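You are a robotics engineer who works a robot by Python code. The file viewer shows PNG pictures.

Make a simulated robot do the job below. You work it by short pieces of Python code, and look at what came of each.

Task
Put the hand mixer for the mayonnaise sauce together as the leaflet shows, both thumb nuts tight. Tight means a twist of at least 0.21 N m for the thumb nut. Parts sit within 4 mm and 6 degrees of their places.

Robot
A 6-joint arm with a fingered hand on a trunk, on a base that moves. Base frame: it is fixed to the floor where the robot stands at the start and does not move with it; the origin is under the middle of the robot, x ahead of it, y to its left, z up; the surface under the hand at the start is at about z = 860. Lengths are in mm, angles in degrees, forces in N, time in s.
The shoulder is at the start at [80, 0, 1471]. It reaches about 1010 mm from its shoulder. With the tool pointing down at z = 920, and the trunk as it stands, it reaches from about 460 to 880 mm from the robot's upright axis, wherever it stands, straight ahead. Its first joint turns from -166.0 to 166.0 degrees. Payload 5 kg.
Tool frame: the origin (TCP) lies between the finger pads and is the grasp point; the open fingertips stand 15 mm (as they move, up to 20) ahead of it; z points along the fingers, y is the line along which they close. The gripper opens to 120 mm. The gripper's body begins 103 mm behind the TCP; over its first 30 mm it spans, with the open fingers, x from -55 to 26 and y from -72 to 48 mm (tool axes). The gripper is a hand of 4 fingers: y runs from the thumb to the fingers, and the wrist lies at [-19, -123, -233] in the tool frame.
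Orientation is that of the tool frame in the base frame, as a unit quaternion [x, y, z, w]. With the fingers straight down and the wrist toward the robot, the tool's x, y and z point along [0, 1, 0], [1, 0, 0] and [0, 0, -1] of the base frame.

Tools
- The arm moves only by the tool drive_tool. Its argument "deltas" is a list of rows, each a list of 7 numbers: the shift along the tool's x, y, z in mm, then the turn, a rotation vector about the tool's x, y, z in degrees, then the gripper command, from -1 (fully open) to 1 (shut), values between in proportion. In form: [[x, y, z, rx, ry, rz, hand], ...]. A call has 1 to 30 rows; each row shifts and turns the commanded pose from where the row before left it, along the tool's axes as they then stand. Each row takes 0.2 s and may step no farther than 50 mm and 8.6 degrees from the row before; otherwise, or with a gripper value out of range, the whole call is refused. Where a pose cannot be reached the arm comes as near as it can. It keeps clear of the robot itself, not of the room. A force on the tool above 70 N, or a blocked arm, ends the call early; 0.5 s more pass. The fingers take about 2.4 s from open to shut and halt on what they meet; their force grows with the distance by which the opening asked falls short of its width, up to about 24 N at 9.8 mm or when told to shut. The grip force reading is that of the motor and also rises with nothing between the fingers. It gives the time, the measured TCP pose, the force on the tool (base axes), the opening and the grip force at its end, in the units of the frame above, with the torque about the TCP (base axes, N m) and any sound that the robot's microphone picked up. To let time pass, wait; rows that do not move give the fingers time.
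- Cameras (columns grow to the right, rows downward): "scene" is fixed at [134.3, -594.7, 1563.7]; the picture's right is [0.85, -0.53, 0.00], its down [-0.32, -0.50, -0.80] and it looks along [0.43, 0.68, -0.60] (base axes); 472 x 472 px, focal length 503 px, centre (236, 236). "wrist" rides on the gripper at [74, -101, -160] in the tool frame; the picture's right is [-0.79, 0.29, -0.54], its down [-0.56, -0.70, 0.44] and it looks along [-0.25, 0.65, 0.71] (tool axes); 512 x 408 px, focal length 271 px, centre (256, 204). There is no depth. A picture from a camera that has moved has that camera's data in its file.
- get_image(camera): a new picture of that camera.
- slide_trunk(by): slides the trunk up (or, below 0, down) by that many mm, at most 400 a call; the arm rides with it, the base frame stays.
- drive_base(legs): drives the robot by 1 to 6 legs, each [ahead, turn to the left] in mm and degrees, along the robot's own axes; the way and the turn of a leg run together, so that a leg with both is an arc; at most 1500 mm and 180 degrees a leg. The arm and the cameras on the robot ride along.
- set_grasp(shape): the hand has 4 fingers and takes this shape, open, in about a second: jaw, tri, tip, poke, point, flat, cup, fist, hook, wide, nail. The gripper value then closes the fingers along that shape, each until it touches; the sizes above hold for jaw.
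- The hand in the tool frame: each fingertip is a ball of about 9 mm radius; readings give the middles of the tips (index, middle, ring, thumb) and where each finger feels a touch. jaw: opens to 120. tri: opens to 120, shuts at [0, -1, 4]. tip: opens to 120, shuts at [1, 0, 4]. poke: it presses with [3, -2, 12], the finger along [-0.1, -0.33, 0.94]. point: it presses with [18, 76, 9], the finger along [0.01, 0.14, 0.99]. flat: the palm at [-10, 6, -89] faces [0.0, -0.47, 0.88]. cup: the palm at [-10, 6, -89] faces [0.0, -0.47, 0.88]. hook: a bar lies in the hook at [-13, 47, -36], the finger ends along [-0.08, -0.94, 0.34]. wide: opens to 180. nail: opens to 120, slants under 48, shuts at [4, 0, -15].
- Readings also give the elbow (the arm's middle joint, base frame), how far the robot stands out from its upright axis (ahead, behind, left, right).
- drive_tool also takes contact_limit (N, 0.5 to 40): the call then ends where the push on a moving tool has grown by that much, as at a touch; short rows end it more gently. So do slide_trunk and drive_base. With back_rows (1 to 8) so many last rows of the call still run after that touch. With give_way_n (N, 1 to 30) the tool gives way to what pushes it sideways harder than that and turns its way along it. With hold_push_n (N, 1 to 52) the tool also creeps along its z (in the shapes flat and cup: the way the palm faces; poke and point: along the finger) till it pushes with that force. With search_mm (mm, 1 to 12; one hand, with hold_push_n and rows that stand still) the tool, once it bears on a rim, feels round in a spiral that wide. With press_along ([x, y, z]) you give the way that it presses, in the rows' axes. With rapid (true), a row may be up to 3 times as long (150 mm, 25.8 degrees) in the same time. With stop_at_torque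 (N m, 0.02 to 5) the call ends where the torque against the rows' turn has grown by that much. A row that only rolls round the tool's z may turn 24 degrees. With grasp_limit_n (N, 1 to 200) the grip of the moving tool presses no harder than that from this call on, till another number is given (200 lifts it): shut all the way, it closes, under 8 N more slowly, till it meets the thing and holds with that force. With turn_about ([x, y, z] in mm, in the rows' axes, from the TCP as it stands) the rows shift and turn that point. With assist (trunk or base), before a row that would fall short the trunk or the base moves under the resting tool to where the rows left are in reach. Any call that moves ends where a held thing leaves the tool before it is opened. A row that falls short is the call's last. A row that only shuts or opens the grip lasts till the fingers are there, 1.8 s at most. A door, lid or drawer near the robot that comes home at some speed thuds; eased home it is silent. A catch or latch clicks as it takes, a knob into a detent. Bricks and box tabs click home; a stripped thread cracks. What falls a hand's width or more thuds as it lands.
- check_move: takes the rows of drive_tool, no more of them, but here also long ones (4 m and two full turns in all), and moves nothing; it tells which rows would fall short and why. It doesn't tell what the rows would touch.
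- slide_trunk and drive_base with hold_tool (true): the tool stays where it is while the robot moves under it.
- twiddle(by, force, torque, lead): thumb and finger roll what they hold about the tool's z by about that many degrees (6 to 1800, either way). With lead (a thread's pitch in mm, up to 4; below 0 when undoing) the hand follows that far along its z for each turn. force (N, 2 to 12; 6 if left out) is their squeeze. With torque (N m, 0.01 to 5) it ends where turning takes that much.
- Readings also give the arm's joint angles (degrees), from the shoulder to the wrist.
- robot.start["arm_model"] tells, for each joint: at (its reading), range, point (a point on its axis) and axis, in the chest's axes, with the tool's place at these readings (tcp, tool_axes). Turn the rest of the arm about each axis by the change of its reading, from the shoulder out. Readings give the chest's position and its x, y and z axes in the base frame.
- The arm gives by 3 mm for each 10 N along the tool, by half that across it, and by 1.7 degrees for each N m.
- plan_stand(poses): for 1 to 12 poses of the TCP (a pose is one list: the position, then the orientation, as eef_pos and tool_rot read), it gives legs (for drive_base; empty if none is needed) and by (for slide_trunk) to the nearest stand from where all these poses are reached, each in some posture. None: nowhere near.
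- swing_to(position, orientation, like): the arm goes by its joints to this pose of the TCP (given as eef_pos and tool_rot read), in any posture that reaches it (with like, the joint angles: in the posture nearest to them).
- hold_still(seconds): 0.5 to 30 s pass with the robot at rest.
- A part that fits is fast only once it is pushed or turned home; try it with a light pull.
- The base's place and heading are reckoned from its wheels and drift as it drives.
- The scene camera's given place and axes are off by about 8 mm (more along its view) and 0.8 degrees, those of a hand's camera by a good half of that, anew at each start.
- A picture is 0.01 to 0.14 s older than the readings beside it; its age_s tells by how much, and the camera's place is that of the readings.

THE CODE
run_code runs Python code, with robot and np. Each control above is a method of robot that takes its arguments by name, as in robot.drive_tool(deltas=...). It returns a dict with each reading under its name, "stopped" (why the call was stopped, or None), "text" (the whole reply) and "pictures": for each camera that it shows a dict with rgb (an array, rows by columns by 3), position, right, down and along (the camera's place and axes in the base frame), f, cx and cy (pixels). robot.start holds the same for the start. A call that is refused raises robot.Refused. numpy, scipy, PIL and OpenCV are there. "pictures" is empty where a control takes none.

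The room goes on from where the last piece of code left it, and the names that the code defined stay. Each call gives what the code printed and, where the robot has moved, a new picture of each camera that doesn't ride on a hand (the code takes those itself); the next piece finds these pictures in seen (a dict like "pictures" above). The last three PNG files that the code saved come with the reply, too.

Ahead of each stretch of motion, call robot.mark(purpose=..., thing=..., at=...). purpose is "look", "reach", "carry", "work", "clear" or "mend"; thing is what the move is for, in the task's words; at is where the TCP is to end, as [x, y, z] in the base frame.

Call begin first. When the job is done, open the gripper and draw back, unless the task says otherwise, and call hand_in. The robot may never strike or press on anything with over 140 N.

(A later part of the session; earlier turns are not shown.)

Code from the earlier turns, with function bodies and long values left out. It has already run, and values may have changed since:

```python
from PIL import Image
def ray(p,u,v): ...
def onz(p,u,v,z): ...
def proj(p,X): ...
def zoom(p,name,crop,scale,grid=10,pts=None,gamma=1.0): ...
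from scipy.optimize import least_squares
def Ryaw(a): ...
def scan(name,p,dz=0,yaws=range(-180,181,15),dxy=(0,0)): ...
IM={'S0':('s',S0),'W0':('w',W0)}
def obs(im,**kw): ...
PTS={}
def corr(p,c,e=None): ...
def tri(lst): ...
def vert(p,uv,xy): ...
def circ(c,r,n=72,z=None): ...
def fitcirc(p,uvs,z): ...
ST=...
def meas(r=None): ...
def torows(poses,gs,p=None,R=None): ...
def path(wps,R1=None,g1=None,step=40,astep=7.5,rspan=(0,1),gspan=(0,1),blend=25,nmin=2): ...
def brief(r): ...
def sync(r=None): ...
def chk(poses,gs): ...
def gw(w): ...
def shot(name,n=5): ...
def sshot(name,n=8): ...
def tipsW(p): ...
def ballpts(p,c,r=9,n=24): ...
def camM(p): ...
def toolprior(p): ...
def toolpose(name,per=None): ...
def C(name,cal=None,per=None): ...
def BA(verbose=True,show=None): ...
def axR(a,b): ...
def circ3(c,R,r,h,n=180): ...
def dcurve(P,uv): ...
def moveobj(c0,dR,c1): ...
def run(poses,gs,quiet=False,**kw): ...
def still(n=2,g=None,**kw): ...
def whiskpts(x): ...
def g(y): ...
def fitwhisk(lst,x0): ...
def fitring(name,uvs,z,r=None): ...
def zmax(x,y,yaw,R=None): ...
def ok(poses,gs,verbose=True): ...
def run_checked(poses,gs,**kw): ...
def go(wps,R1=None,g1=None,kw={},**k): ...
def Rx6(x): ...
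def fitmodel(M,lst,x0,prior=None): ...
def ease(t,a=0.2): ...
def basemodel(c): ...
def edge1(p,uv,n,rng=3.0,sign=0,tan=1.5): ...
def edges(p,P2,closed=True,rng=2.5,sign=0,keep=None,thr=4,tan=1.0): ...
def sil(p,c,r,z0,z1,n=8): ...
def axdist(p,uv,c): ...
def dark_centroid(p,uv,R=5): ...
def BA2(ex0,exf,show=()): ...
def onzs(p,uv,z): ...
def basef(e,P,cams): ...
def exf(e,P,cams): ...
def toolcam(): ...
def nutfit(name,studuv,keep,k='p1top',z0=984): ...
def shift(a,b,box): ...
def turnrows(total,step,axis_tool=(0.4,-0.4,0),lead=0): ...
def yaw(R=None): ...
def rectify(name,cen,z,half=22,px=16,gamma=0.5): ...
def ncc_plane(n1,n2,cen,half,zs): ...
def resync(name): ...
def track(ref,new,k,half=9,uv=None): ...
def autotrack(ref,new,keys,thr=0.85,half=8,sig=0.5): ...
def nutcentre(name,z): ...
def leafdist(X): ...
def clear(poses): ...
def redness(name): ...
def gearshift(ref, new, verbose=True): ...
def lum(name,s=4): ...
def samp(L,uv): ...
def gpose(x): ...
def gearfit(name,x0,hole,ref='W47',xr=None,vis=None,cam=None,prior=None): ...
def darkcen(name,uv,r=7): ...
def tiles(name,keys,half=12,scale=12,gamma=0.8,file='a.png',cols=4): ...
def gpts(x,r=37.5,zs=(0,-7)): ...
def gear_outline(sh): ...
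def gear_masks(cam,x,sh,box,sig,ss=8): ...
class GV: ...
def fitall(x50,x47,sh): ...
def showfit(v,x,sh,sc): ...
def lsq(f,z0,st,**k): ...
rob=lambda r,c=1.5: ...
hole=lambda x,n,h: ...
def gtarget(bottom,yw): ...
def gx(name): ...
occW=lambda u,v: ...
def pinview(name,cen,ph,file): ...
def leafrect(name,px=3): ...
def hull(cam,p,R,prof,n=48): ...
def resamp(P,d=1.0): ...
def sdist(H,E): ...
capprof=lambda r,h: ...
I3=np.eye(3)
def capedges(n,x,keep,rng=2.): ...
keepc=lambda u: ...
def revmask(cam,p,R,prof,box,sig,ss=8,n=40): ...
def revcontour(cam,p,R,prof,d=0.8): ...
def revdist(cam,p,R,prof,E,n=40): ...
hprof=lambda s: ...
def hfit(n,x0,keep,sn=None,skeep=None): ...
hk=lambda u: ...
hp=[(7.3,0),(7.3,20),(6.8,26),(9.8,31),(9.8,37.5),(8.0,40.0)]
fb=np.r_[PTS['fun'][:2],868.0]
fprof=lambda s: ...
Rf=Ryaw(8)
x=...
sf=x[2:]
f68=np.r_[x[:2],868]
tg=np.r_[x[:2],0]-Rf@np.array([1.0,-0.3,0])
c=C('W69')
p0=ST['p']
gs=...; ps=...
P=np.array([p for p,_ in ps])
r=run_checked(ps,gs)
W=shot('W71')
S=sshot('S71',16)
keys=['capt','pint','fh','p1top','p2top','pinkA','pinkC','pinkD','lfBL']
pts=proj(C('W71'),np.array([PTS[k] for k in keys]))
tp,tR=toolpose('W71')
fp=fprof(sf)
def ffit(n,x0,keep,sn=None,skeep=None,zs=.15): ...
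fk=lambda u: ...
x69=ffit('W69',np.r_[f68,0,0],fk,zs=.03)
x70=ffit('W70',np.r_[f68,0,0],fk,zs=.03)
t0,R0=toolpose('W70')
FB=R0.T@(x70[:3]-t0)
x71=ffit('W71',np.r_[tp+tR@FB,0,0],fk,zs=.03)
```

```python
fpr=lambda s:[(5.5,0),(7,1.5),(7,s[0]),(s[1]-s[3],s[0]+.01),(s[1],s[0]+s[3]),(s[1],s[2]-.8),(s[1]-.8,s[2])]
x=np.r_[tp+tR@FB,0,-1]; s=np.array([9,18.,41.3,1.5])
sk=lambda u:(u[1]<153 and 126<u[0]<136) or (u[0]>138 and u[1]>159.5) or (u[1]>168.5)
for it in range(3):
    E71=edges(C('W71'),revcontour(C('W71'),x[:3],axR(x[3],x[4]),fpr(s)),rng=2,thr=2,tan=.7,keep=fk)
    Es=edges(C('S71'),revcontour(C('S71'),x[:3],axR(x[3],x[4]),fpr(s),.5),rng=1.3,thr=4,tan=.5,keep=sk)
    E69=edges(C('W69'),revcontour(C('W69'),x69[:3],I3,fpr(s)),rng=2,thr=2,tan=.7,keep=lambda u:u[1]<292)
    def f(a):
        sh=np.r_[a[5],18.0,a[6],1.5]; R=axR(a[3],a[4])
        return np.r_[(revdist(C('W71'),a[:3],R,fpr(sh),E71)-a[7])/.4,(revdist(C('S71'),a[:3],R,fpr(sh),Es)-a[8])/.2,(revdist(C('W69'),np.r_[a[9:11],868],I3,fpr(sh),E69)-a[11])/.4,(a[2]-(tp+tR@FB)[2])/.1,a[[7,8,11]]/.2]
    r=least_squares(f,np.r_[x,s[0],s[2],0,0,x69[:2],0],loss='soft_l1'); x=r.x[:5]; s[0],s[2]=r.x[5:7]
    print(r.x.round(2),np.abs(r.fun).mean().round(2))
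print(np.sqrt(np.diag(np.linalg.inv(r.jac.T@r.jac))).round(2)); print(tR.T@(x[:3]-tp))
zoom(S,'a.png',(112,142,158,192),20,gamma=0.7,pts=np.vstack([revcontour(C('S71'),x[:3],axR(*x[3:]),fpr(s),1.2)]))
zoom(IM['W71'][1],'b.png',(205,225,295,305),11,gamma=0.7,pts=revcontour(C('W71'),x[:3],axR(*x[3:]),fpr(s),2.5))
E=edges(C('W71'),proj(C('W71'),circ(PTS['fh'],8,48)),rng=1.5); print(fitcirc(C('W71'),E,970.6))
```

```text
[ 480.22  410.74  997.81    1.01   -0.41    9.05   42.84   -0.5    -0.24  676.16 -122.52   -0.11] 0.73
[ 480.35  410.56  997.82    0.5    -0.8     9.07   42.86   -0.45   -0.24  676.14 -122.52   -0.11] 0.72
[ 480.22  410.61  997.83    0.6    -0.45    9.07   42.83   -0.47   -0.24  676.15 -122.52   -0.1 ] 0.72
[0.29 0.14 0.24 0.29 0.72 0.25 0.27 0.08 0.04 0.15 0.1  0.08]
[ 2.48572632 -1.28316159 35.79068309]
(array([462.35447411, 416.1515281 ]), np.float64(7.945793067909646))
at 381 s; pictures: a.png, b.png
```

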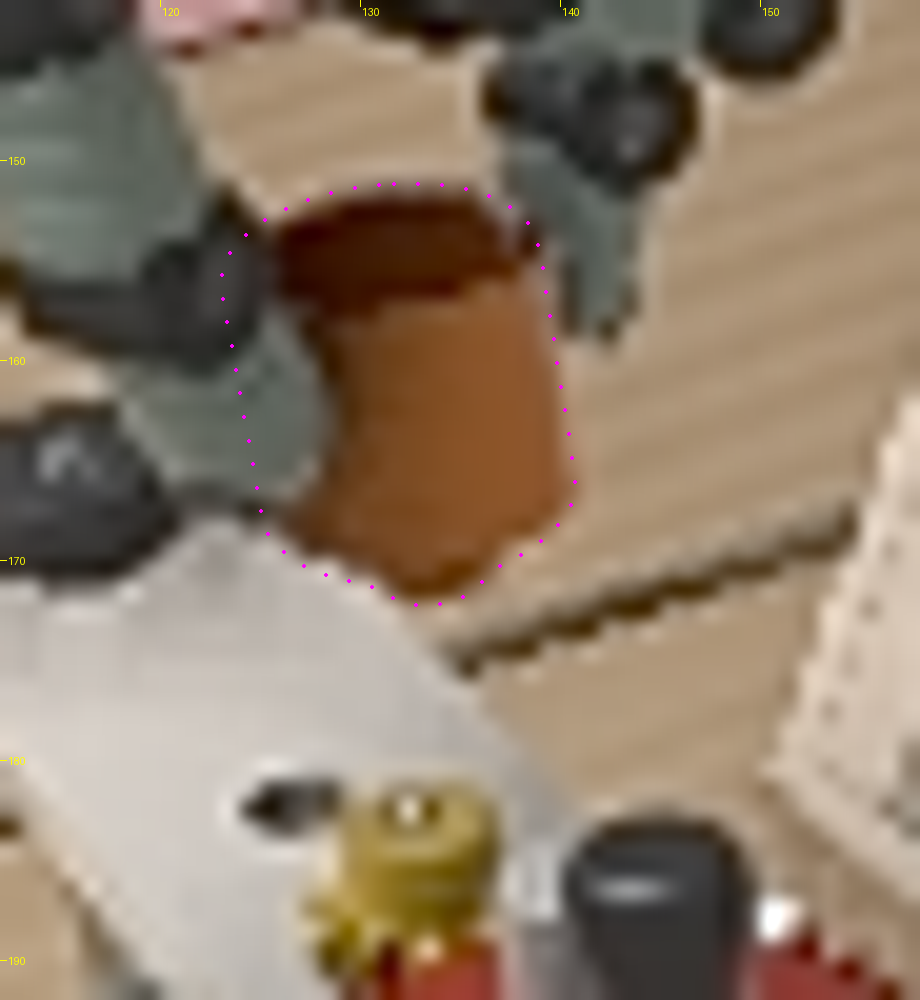

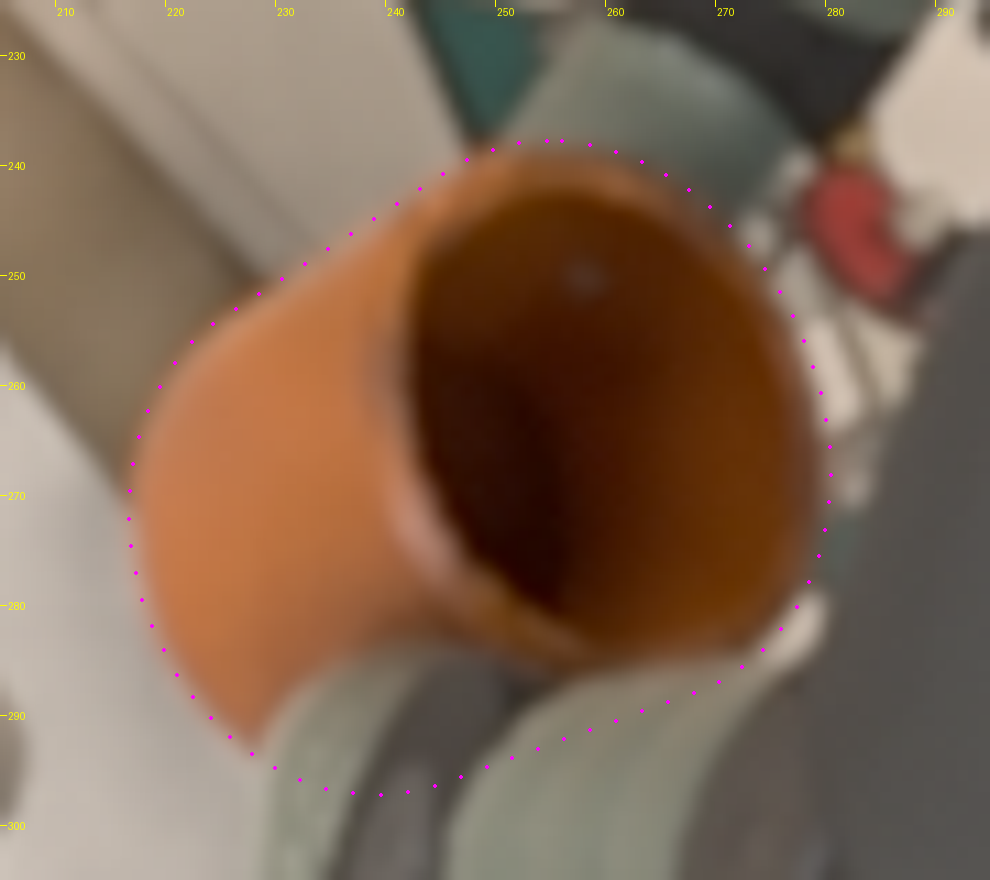

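```python
resync('W71'); FB=np.array([1.6,-1.4,35.5])
pt=np.array([462.3,416.2,974.5])-ST['R']@FB
r=go([pt+[2,-1,10],pt],step=10,blend=6)
W=shot('W72'); W['usecmd']=False; S=sshot('S72',16)
autotrack('W71','W72',['p1top','lfBL','pinkC','pinkD'],thr=0.85)
BA(show=['fh']); tp,tR=toolpose('W72'); print(tp,meas()[0],tp+tR@FB)
zoom(W,'b.png',(190,220,300,320),9,gamma=0.7,pts=proj(C('W72'),circ(PTS['fh'],8,24)))
zoom(S,'a.png',(108,152,154,202),20,gamma=0.7,pts=revcontour(C('S72'),tp+tR@FB,I3,fpr(s),1.2))
```

```text
t 382.3 pos [ 464.2  415.  1010. ] cmd-meas [-0.1  0.2  0. ] rot err [ 0.1  -0.06 -0.08] F [-0.3, -0.1, 0.3] T [-0.01, 0.0, -0.02] w 30.2 gf 12.2 stopped None
    fingertips: [[1.0, 22.1, 4.5], [-10.8, -3.8, -68.8], [-32.9, -4.9, -78.2], [1.3, -26.9, 3.2]]
    touch: [[-0.6, 15.7, 5.4], -, -, [2.0, -18.8, 2.9]]
    joint angles: [-52.3, 11.1, 0.0, 98.2, -19.4, -77.6, 31.3]
    joints allow a turn about the tool's z of: [80.0, -170.0]
    chest position: [0.2, -0.6, 1558.5]
p1top [180.  203.4] 0.98 [0.2 0.1] | lfBL [175.  161.1] 0.96 [-0.5  1. ] | pinkC [ 60.2 107.1] 0.98 [0.1 0.6] | pinkD [97.3 12.7] 0.99 [-0.   0.7] | 
cal s [-0.5  -5.31 -3.51 -0.01 -0.4   1.28] w [ 0.32 -2.55  3.85 -0.11 -0.33  0.11] sd w [0.38 0.36 0.43 0.06 0.06 0.05]
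fh [462.3 416.2 970.8] [0.4 0.3 0.7]
rms 0.44 big []
tobs [ 0.3  0.9 -0.7 -0.1 -0.3  0.6  0.1 -0.1  0.3  0.2 -0.2 -0.2  0.1 -0.8]
[ 464.32965889  415.38109066 1010.00158526] [ 464.2  415.  1010. ] [462.50258552 416.40024972 974.49956957]
at 382 s; pictures: scene, b.png, a.png
```

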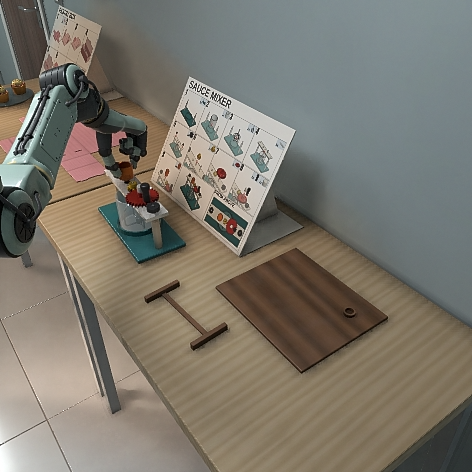

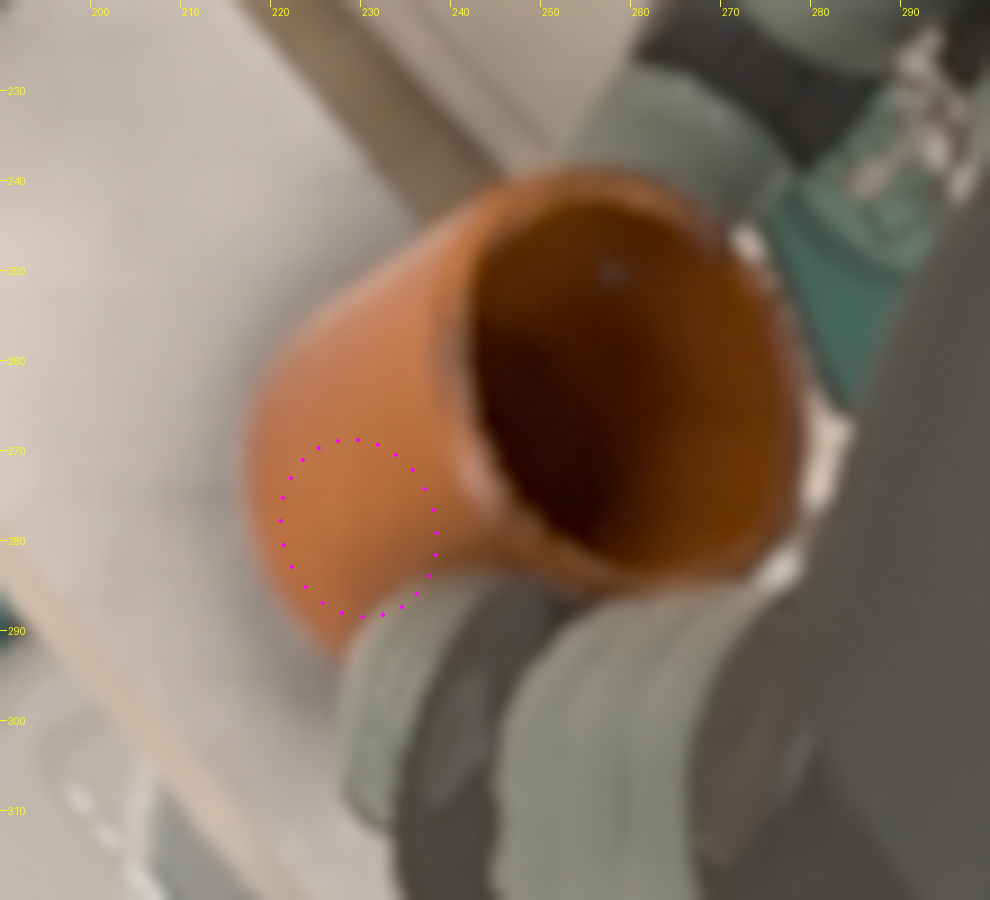

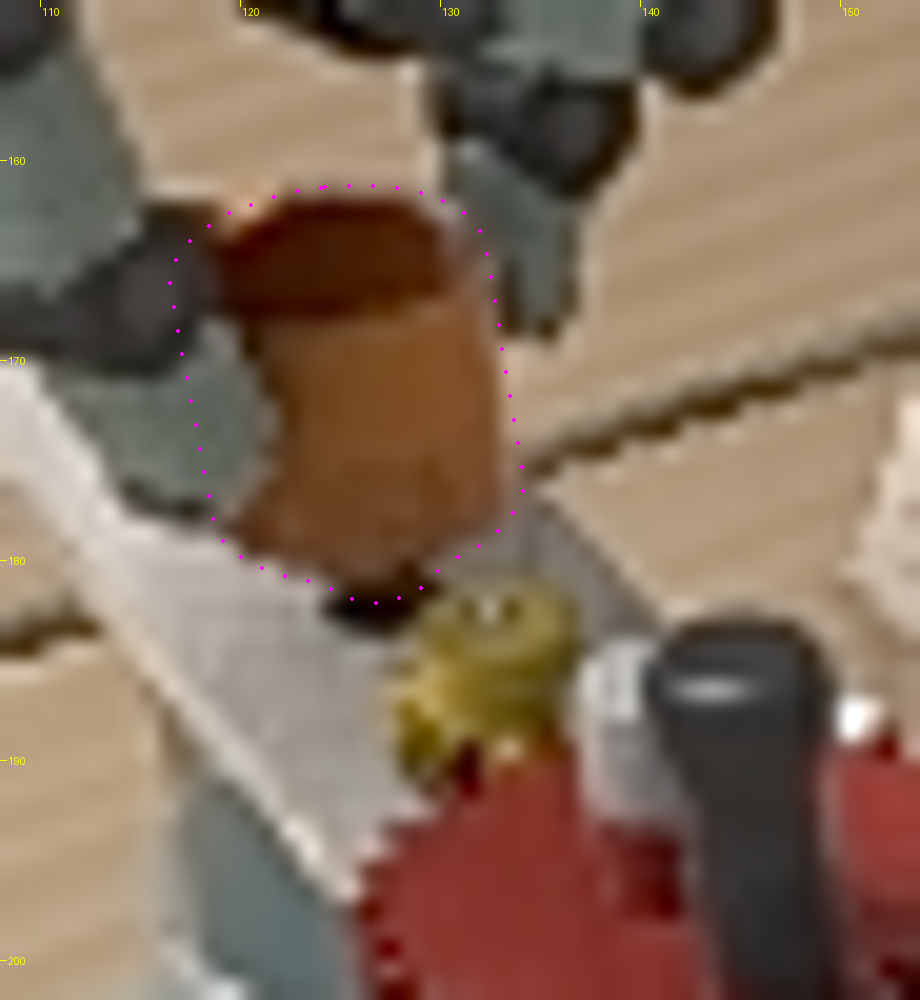

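```python
resync('W72')
pt=ST['p']+[-0.1,-0.45,-16]
r=go([pt+[0,0,14.5],pt],step=1.8,blend=1,kw=dict(contact_limit=3))
W=shot('W73'); W['usecmd']=False; S=sshot('S73',16)
autotrack('W72','W73',['p1top','lfBL','pinkC'],thr=0.85)
BA(show=['fh']); tp,tR=toolpose('W73'); print(tp,meas()[0],tp+tR@FB)
zoom(W,'b.png',(190,220,300,320),9,gamma=0.7)
zoom(S,'a.png',(108,152,154,202),20,gamma=0.7)
```

```text
t 385.3 pos [464.4 414.6 995.3] cmd-meas [-0.2  0.3  0. ] rot err [ 0.04  0.04 -0.03] F [0.6, 0.0, 1.1] T [0.02, -0.01, -0.01] w 30.4 gf 12.1 stopped stopped in row 12: the force on the tool changed by as much as was asked; the commanded pose now lies on the row's line, as far along as the tool got
    fingertips: [[1.0, 22.1, 4.5], [-10.8, -3.8, -68.8], [-32.9, -4.9, -78.2], [1.3, -26.9, 3.2]]
    touch: [[-0.1, 15.7, 4.5], -, -, [1.2, -19.6, 3.3]]
    joint angles: [-52.3, 10.6, 0.0, 96.4, -19.6, -75.4, 32.1]
    joints allow a turn about the tool's z of: [130.0, -160.0]
    chest position: [0.1, -0.8, 1558.5]
    stopped in row 12: the force on the tool changed by as much as was asked; the commanded pose now lies on the row's line, as far along as the tool got
p1top [186.4 194.1] 0.99 [-0.7  0.6] | lfBL [178.6 154.8] 0.98 [-0.1  0.3] | pinkC [60.6 98.3] 0.99 [-0.2  0.7] | 
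cal s [-0.45 -5.29 -3.49 -0.01 -0.4   1.28] w [ 0.32 -2.53  3.84 -0.1  -0.33  0.1 ] sd w [0.37 0.36 0.43 0.06 0.06 0.05]
fh [462.3 416.2 970.8] [0.4 0.3 0.7]
rms 0.44 big []
tobs [ 0.3  0.9 -0.7 -0.1 -0.3  0.6  0.1 -0.1  0.3  0.2 -0.2 -0.2  0.1 -0.8]
[463.95092019 414.91082643 995.39245529] [464.4 414.6 995.3] [462.14674807 415.98052801 959.89075531]
at 385 s; pictures: scene, b.png, a.png
```

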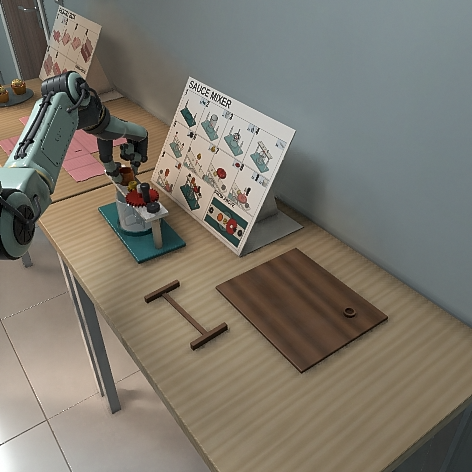

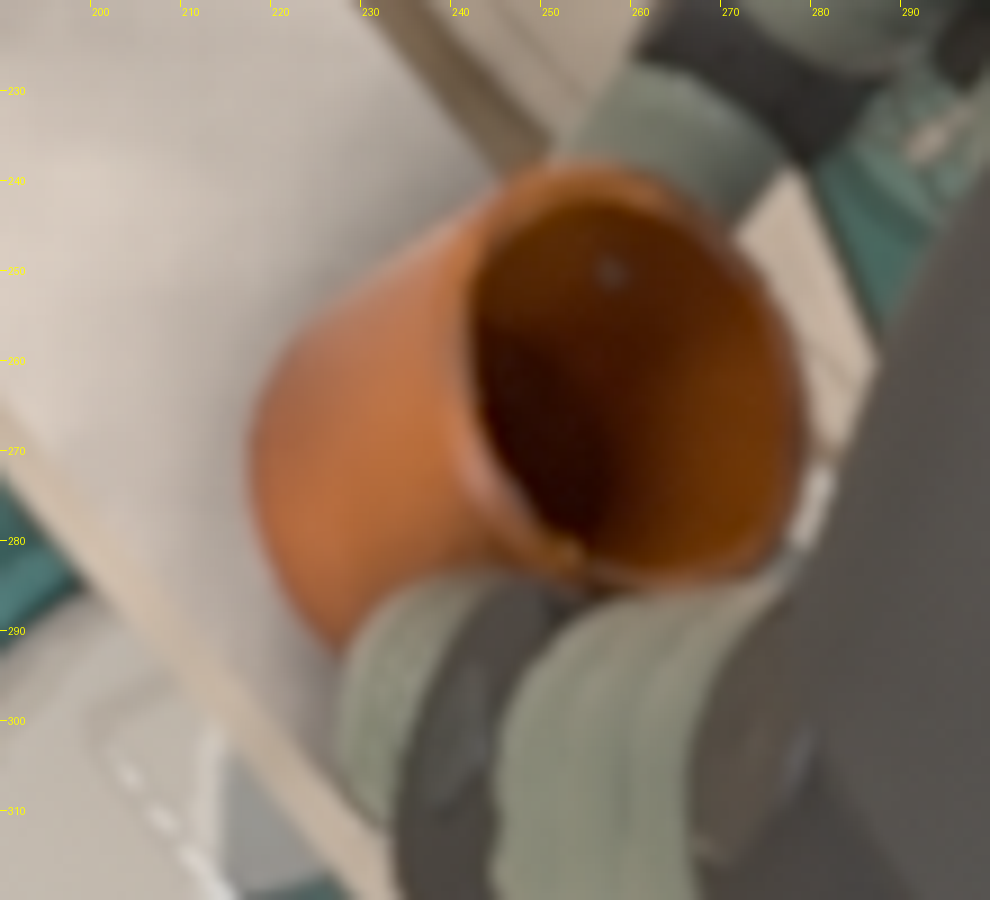

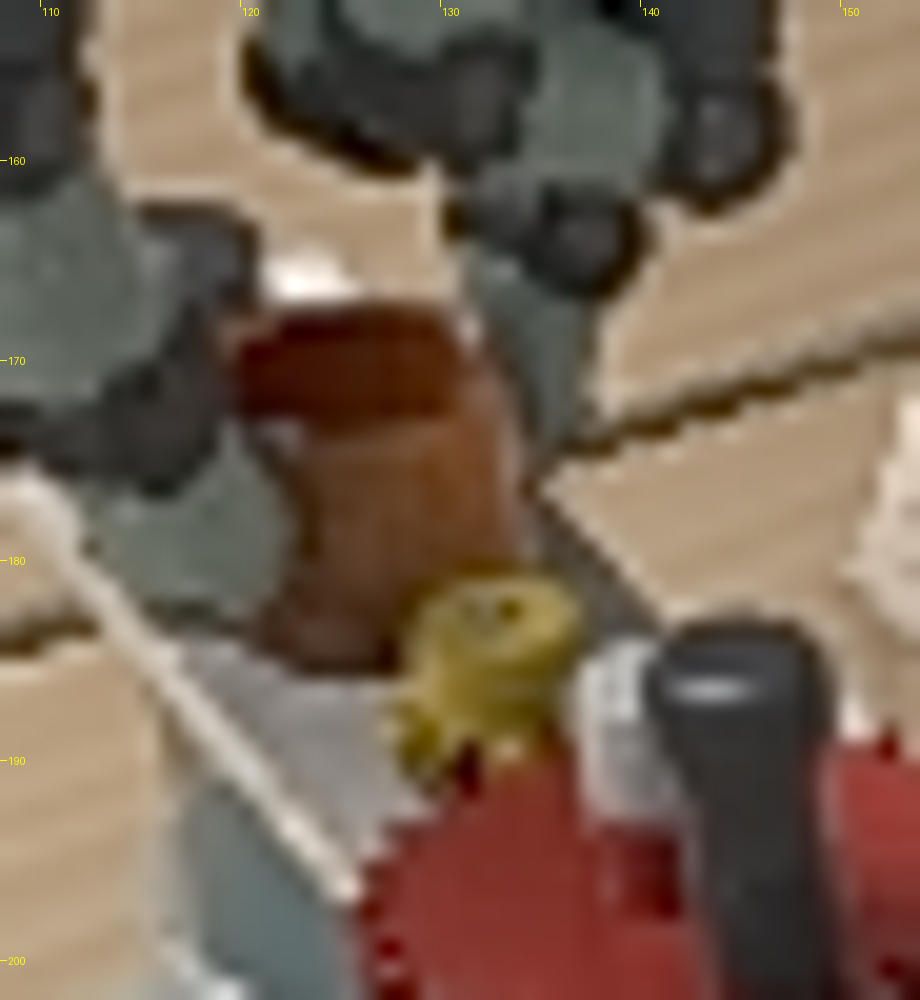

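```python
robot.mark(purpose='work',thing='funnel pressed home',at=meas()[0].round(1).tolist())
z0=meas()[0][2]
r=still(9,hold_push_n=15,grasp_limit_n=20); print('sank',z0-meas()[0][2])
W=shot('W74'); W['usecmd']=False
zoom(W,'b.png',(190,220,300,320),9,gamma=0.7)
```

```text
t 387.2 pos [464.5 416.3 994. ] cmd-meas [-0.3 -1.4  1.3] rot err [-0.3   0.15  0.07] F [-1.0, 0.1, 15.3] T [-0.03, 0.04, 0.02] w 29.9 gf 19.3 stopped None
    mean force: [-0.4, -0.74, 12.59]
    fingertips: [[0.8, 20.7, 5.0], [-10.8, -3.8, -68.8], [-32.9, -4.9, -78.2], [0.2, -25.7, 2.6]]
    touch: [[0.2, 16.3, 4.7], -, -, [-0.2, -18.9, 3.0]]
    joint angles: [-52.3, 10.5, 0.0, 95.9, -19.6, -74.6, 32.4]
    joints allow a turn about the tool's z of: [120.0, -160.0]
    chest position: [-1.1, -1.2, 1560.6]
sank 1.2999999999999545
at 387 s; pictures: scene, b.png
```

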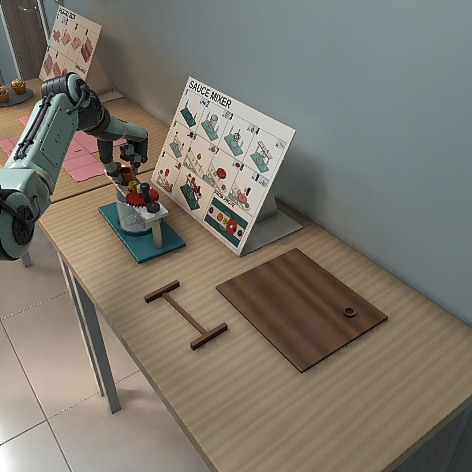

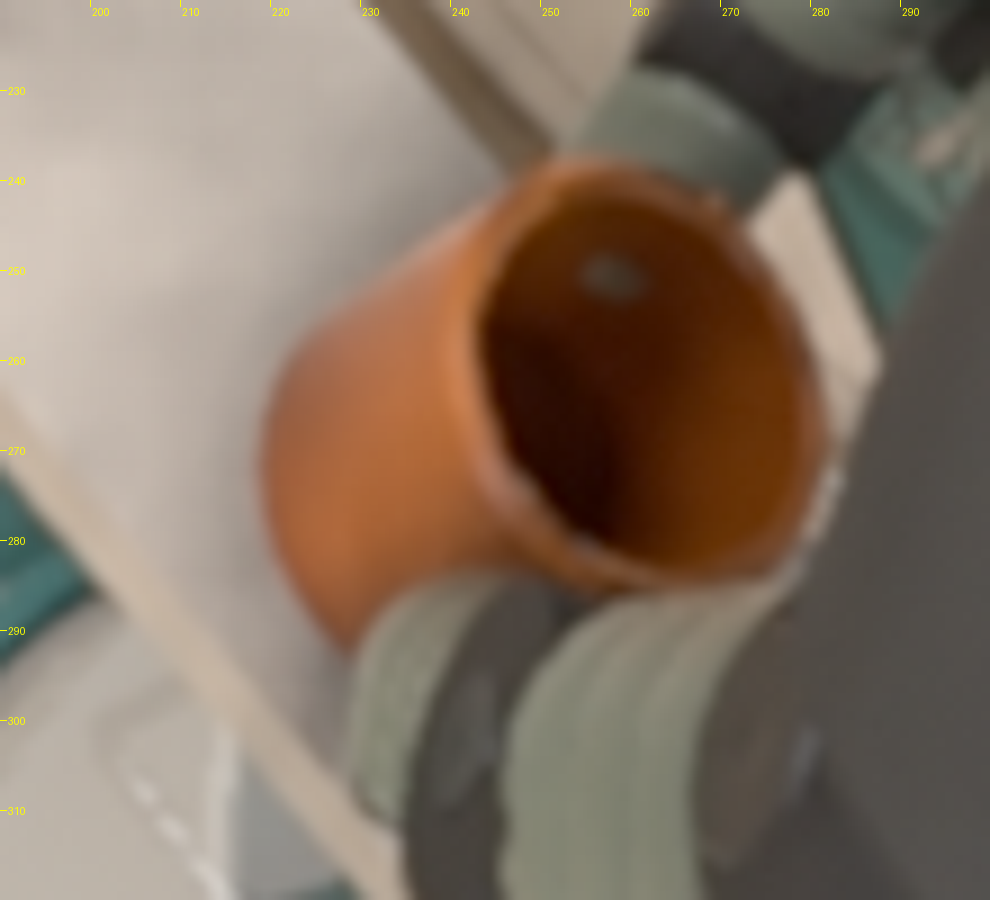

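```python
robot.mark(purpose='clear',thing='funnel and finished mixer',at=[500.,400.,1115.])
sync(); p0=ST['p'].copy()
r=run([(p0+[0,0,3],ST['R']),(p0+[0,0,5],ST['R'])],[ST['g'],gw(56)])
r=still(1,gw(56)) if r['gripper_width']<46 else r
print(r['gripper_width'],r['grip_force'])
ps,gs=path([[p0[0],p0[1],1062],[500,400,1120]],None,-1.0,step=26,blend=20,gspan=(0.4,1))
print(clear(ps)); r=run_checked(ps,gs)
W=shot('W75',8); W['usecmd']=False; S=sshot('S75',16)
zoom(W,'w.png',(0,0,512,408),2,grid=50,gamma=0.8)
zoom(W,'b.png',(70,200,280,408),5,gamma=0.8)
zoom(S,'a.png',(90,150,195,270),9,gamma=0.8)
```

```text
t 388.1 pos [463.5 416.3 991. ] cmd-meas [1. 0. 8.] rot err [ 0.19 -0.13 -0.09] F [0.7, -0.6, 0.6] T [-0.03, -0.01, -0.02] w 35.6 gf 0.0 stopped None
    fingertips: [[1.5, 23.3, 4.7], [-10.8, -3.8, -68.8], [-32.9, -4.9, -78.2], [0.8, -28.5, 3.4]]
    touch: [[-0.5, 16.3, 4.6], -, -, [1.2, -18.5, 2.7]]
    joint angles: [-52.3, 10.5, 0.0, 95.8, -19.6, -74.7, 32.3]
    joints allow a turn about the tool's z of: [130.0, -160.0]
    chest position: [-0.0, 0.6, 1559.1]
t 389.0 pos [463.1 416.  991.1] cmd-meas [1.4 0.3 7.9] rot err [ 0.28 -0.2  -0.09] F [0.5, -0.3, -0.6] T [0.03, -0.03, 0.0] w 56.3 gf 0.1 stopped None
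    mean force: [0.05, 0.22, -0.03]
    fingertips: [[0.2, 37.2, 3.7], [-11.0, -4.7, -56.0], [-33.8, -8.0, -65.8], [0.4, -37.4, 3.9]]
    joint angles: [-52.3, 10.5, 0.0, 95.8, -19.6, -74.7, 32.3]
    joints allow a turn about the tool's z of: [130.0, -160.0]
    chest position: [1.2, 0.2, 1559.2]
56.3 0.1
[356. 389. 148. 155. 304. 326. 201. 181. 167.]
t 390.9 pos [ 500.   400.2 1111.3] cmd-meas [ 0.  -0.2  8.7] rot err [ 0.28 -0.2  -0.09] F [0.1, 0.1, 0.5] T [0.02, 0.0, 0.01] w 90.3 gf 0.0 stopped None
    fingertips: [[0.4, 54.3, 4.9], [-12.3, -3.7, -56.6], [-33.8, -8.0, -65.8], [0.2, -56.1, 4.3]]
    joint angles: [-47.5, 17.5, 0.0, 107.2, -16.3, -91.0, 22.5]
    joints allow a turn about the tool's z of: [60.0, -120.0]
    chest position: [1.3, 0.4, 1559.2]
at 391 s; pictures: scene, w.png, b.png, a.png
```

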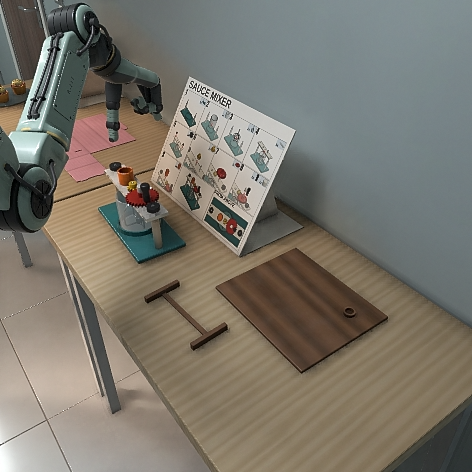

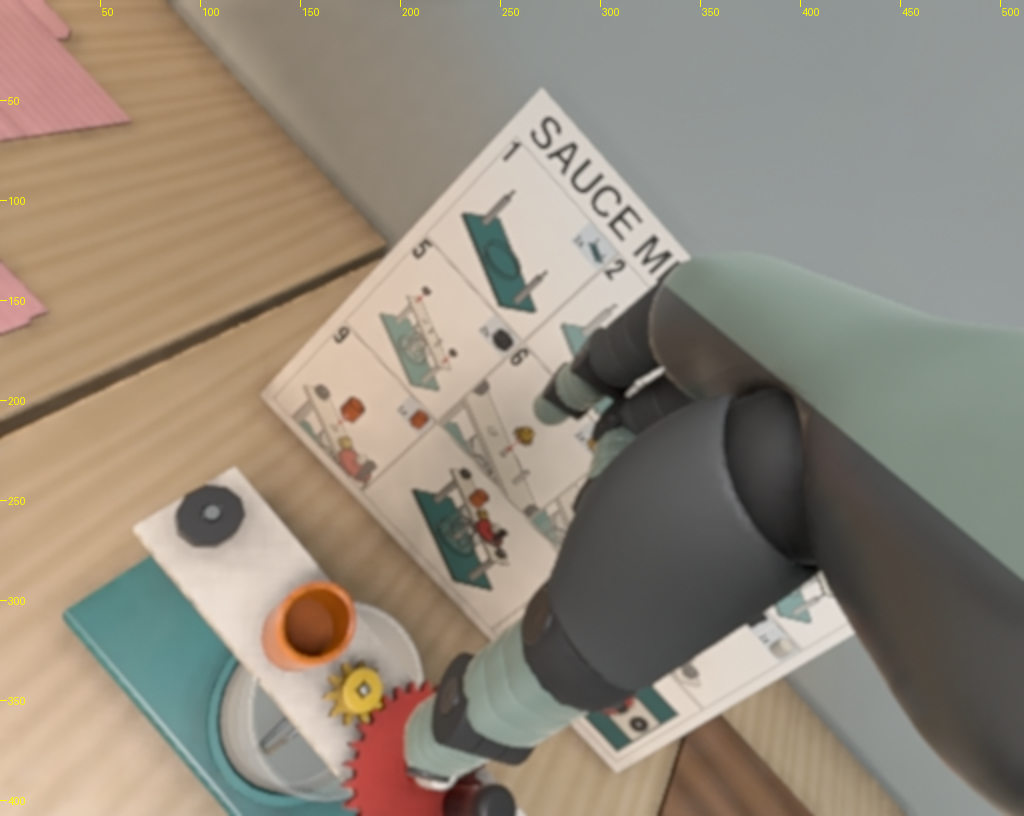

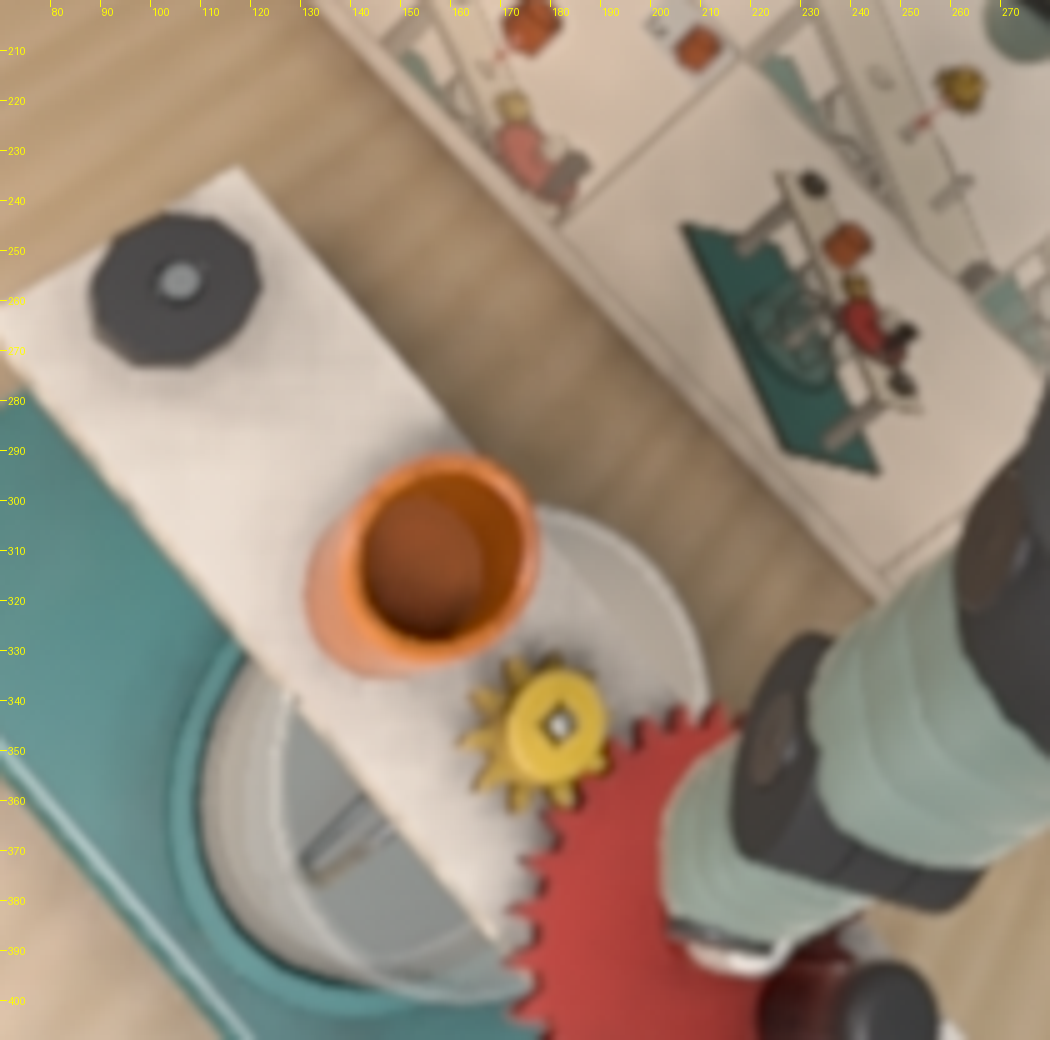

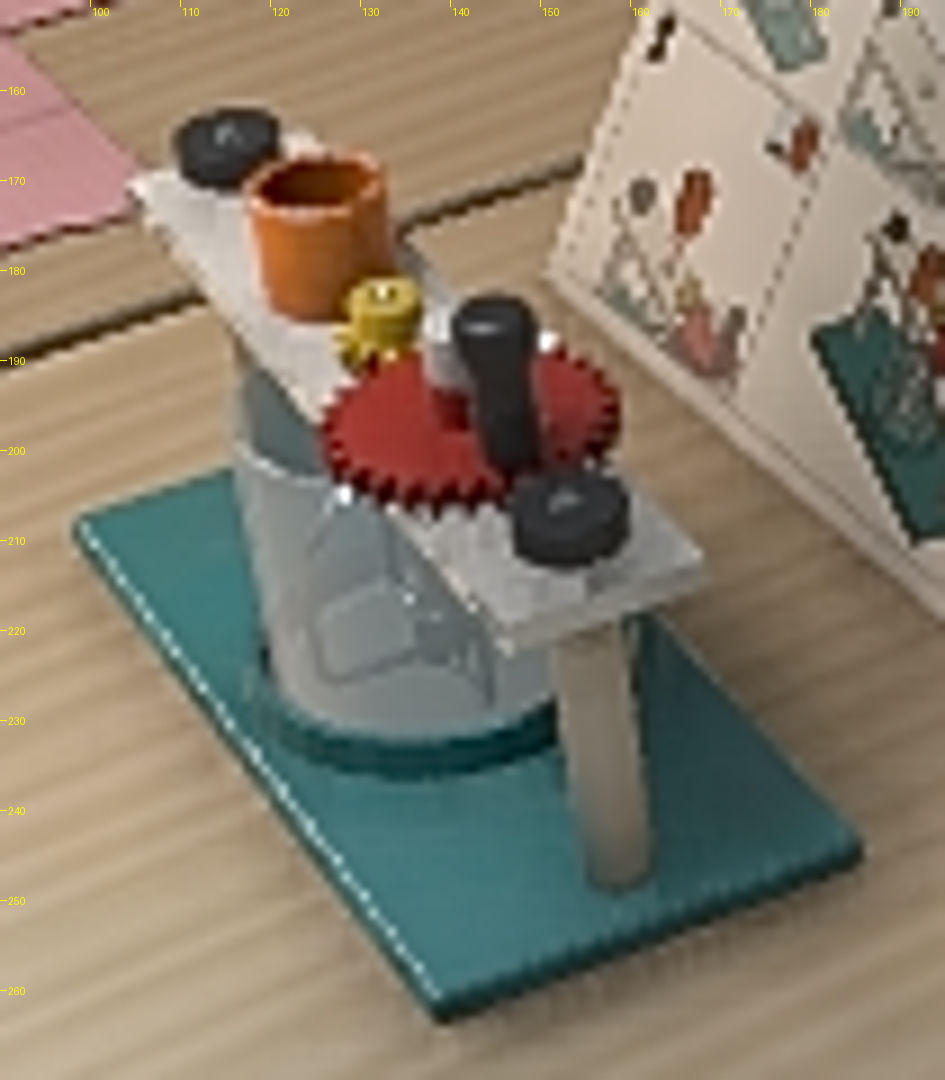

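```python
autotrack('W71','W75',['p1top','lfBL','pinkC','pinkD'],thr=0.85); BA(show=['fh'])
fp=fpr(s)
x75=ffit('W75',np.r_[462.3,416.2,960.5,0,0],None,'S75',lambda u:(u[1]<184 and u[0]<128 and u[1]>172) or (u[0]>130 and u[1]<178) or (u[0]<127 and u[1]>184),zs=1.0)
c=C('S75'); pts=np.vstack([revcontour(c,np.array([462.3,416.2,960.5]),I3,fp[3:],1.5),revcontour(c,np.array([461.6,302.2,978.]),I3,hp,1.5)])
zoom(IM['S75'][1],'a.png',(104,156,170,220),15,gamma=0.8,pts=pts)
A=IM['S0'][1]['rgb'].astype(float); B=IM['S75'][1]['rgb'].astype(float)
Image.fromarray(np.clip(np.hstack([A,B,np.abs(A-B*np.median(A/(B+1)))*3]),0,255).astype(np.uint8)).resize((1888,629)).save('b.png')
T=[rectify(n,PTS[k],983.3,half=22,px=8,gamma=0.7) for k,ns in (('p1top',['W43','W50','W62','W75']),('p2top',['W50','W51','W62','W66'])) for n in ns]
Image.fromarray(np.vstack([np.hstack(T[:4]),np.hstack(T[4:])])).save('c.png')
```

```text
p1top [105.8 255.8] 0.99 [-0.9  0.3] | lfBL [130.9 197.2] 0.98 [-0.5  0.1] | pinkC [ 24.  155.9] 0.98 [-1.  0.] | pinkD [65.2 60.5] 0.99 [-0.8 -0. ] | 
cal s [-0.41 -5.2  -3.47 -0.   -0.41  1.28] w [ 0.3  -2.5   3.83 -0.1  -0.32  0.1 ] sd w [0.37 0.36 0.43 0.06 0.06 0.05]
fh [462.2 416.2 970.8] [0.4 0.3 0.7]
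rms 0.44 big []
tobs [ 0.3  0.9 -0.7 -0.1 -0.3  0.6  0.1 -0.1  0.3  0.2 -0.2 -0.2  0.1 -0.8]
W75 [461.88 415.61 957.08  -0.04   0.54] 1.07 [0.09 0.1  0.35 0.18 0.24]
at 391 s; pictures: a.png, b.png, c.png
```

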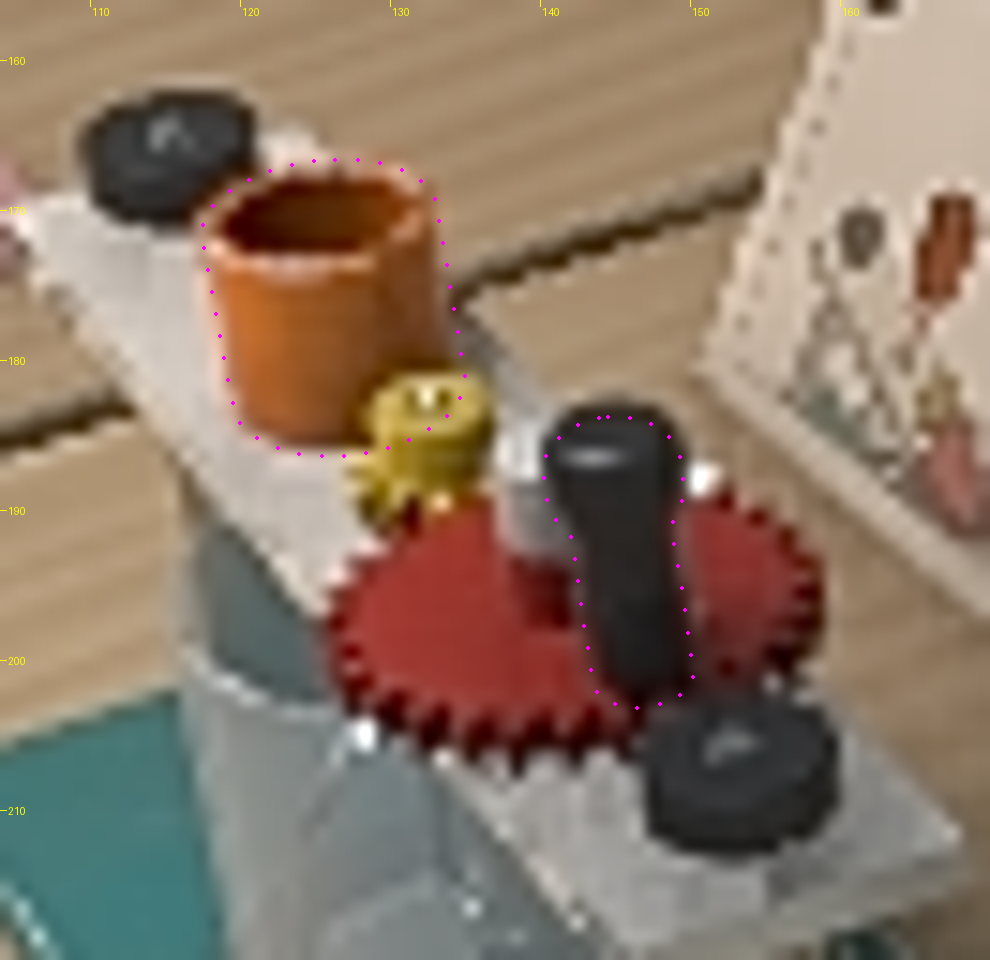

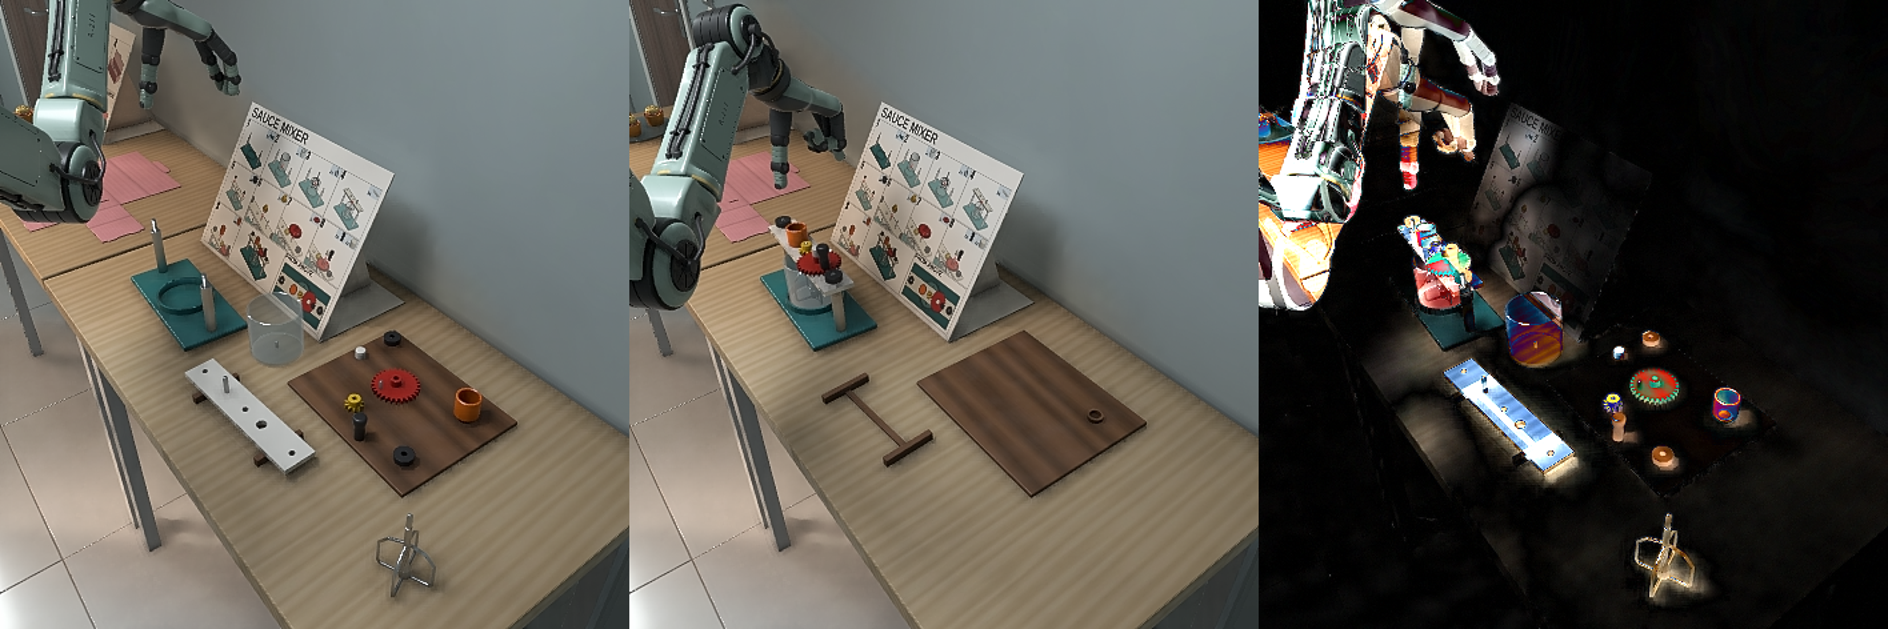

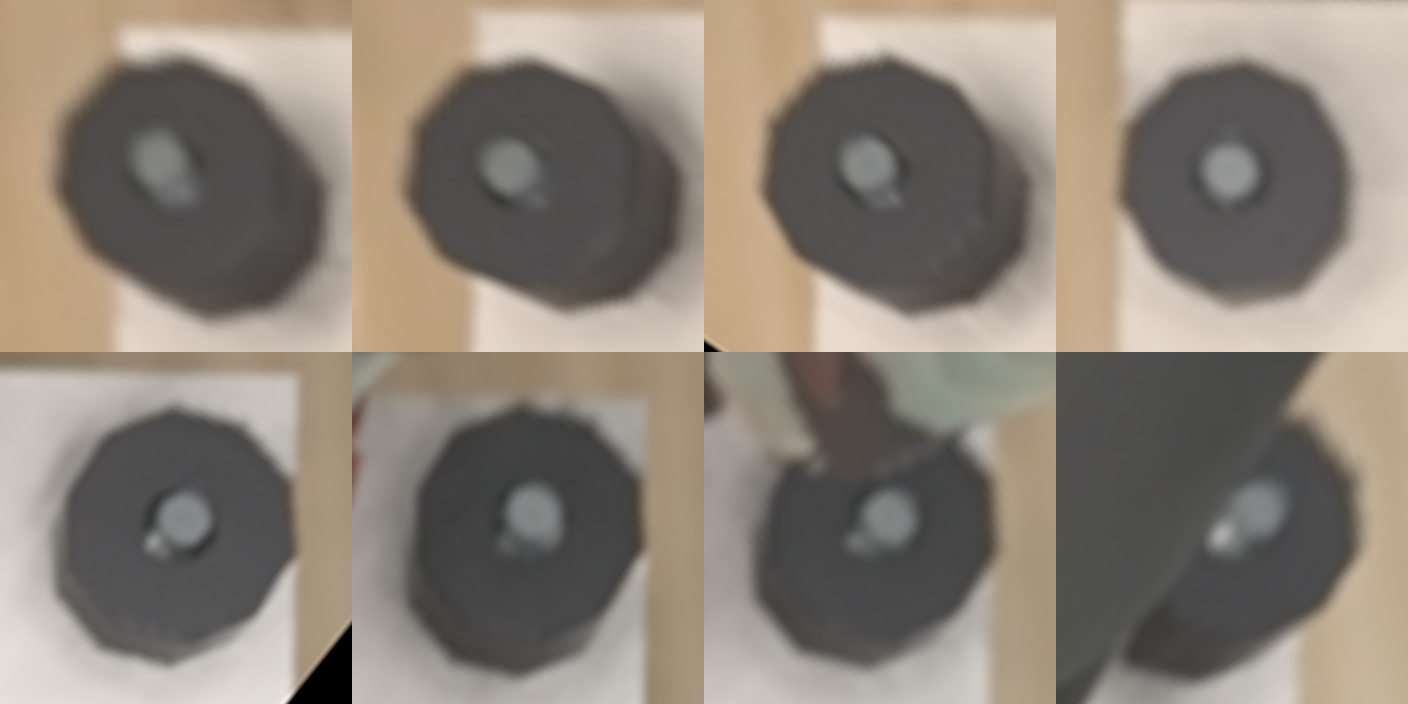

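Request:
hand_in()

```text
Handed in.
```

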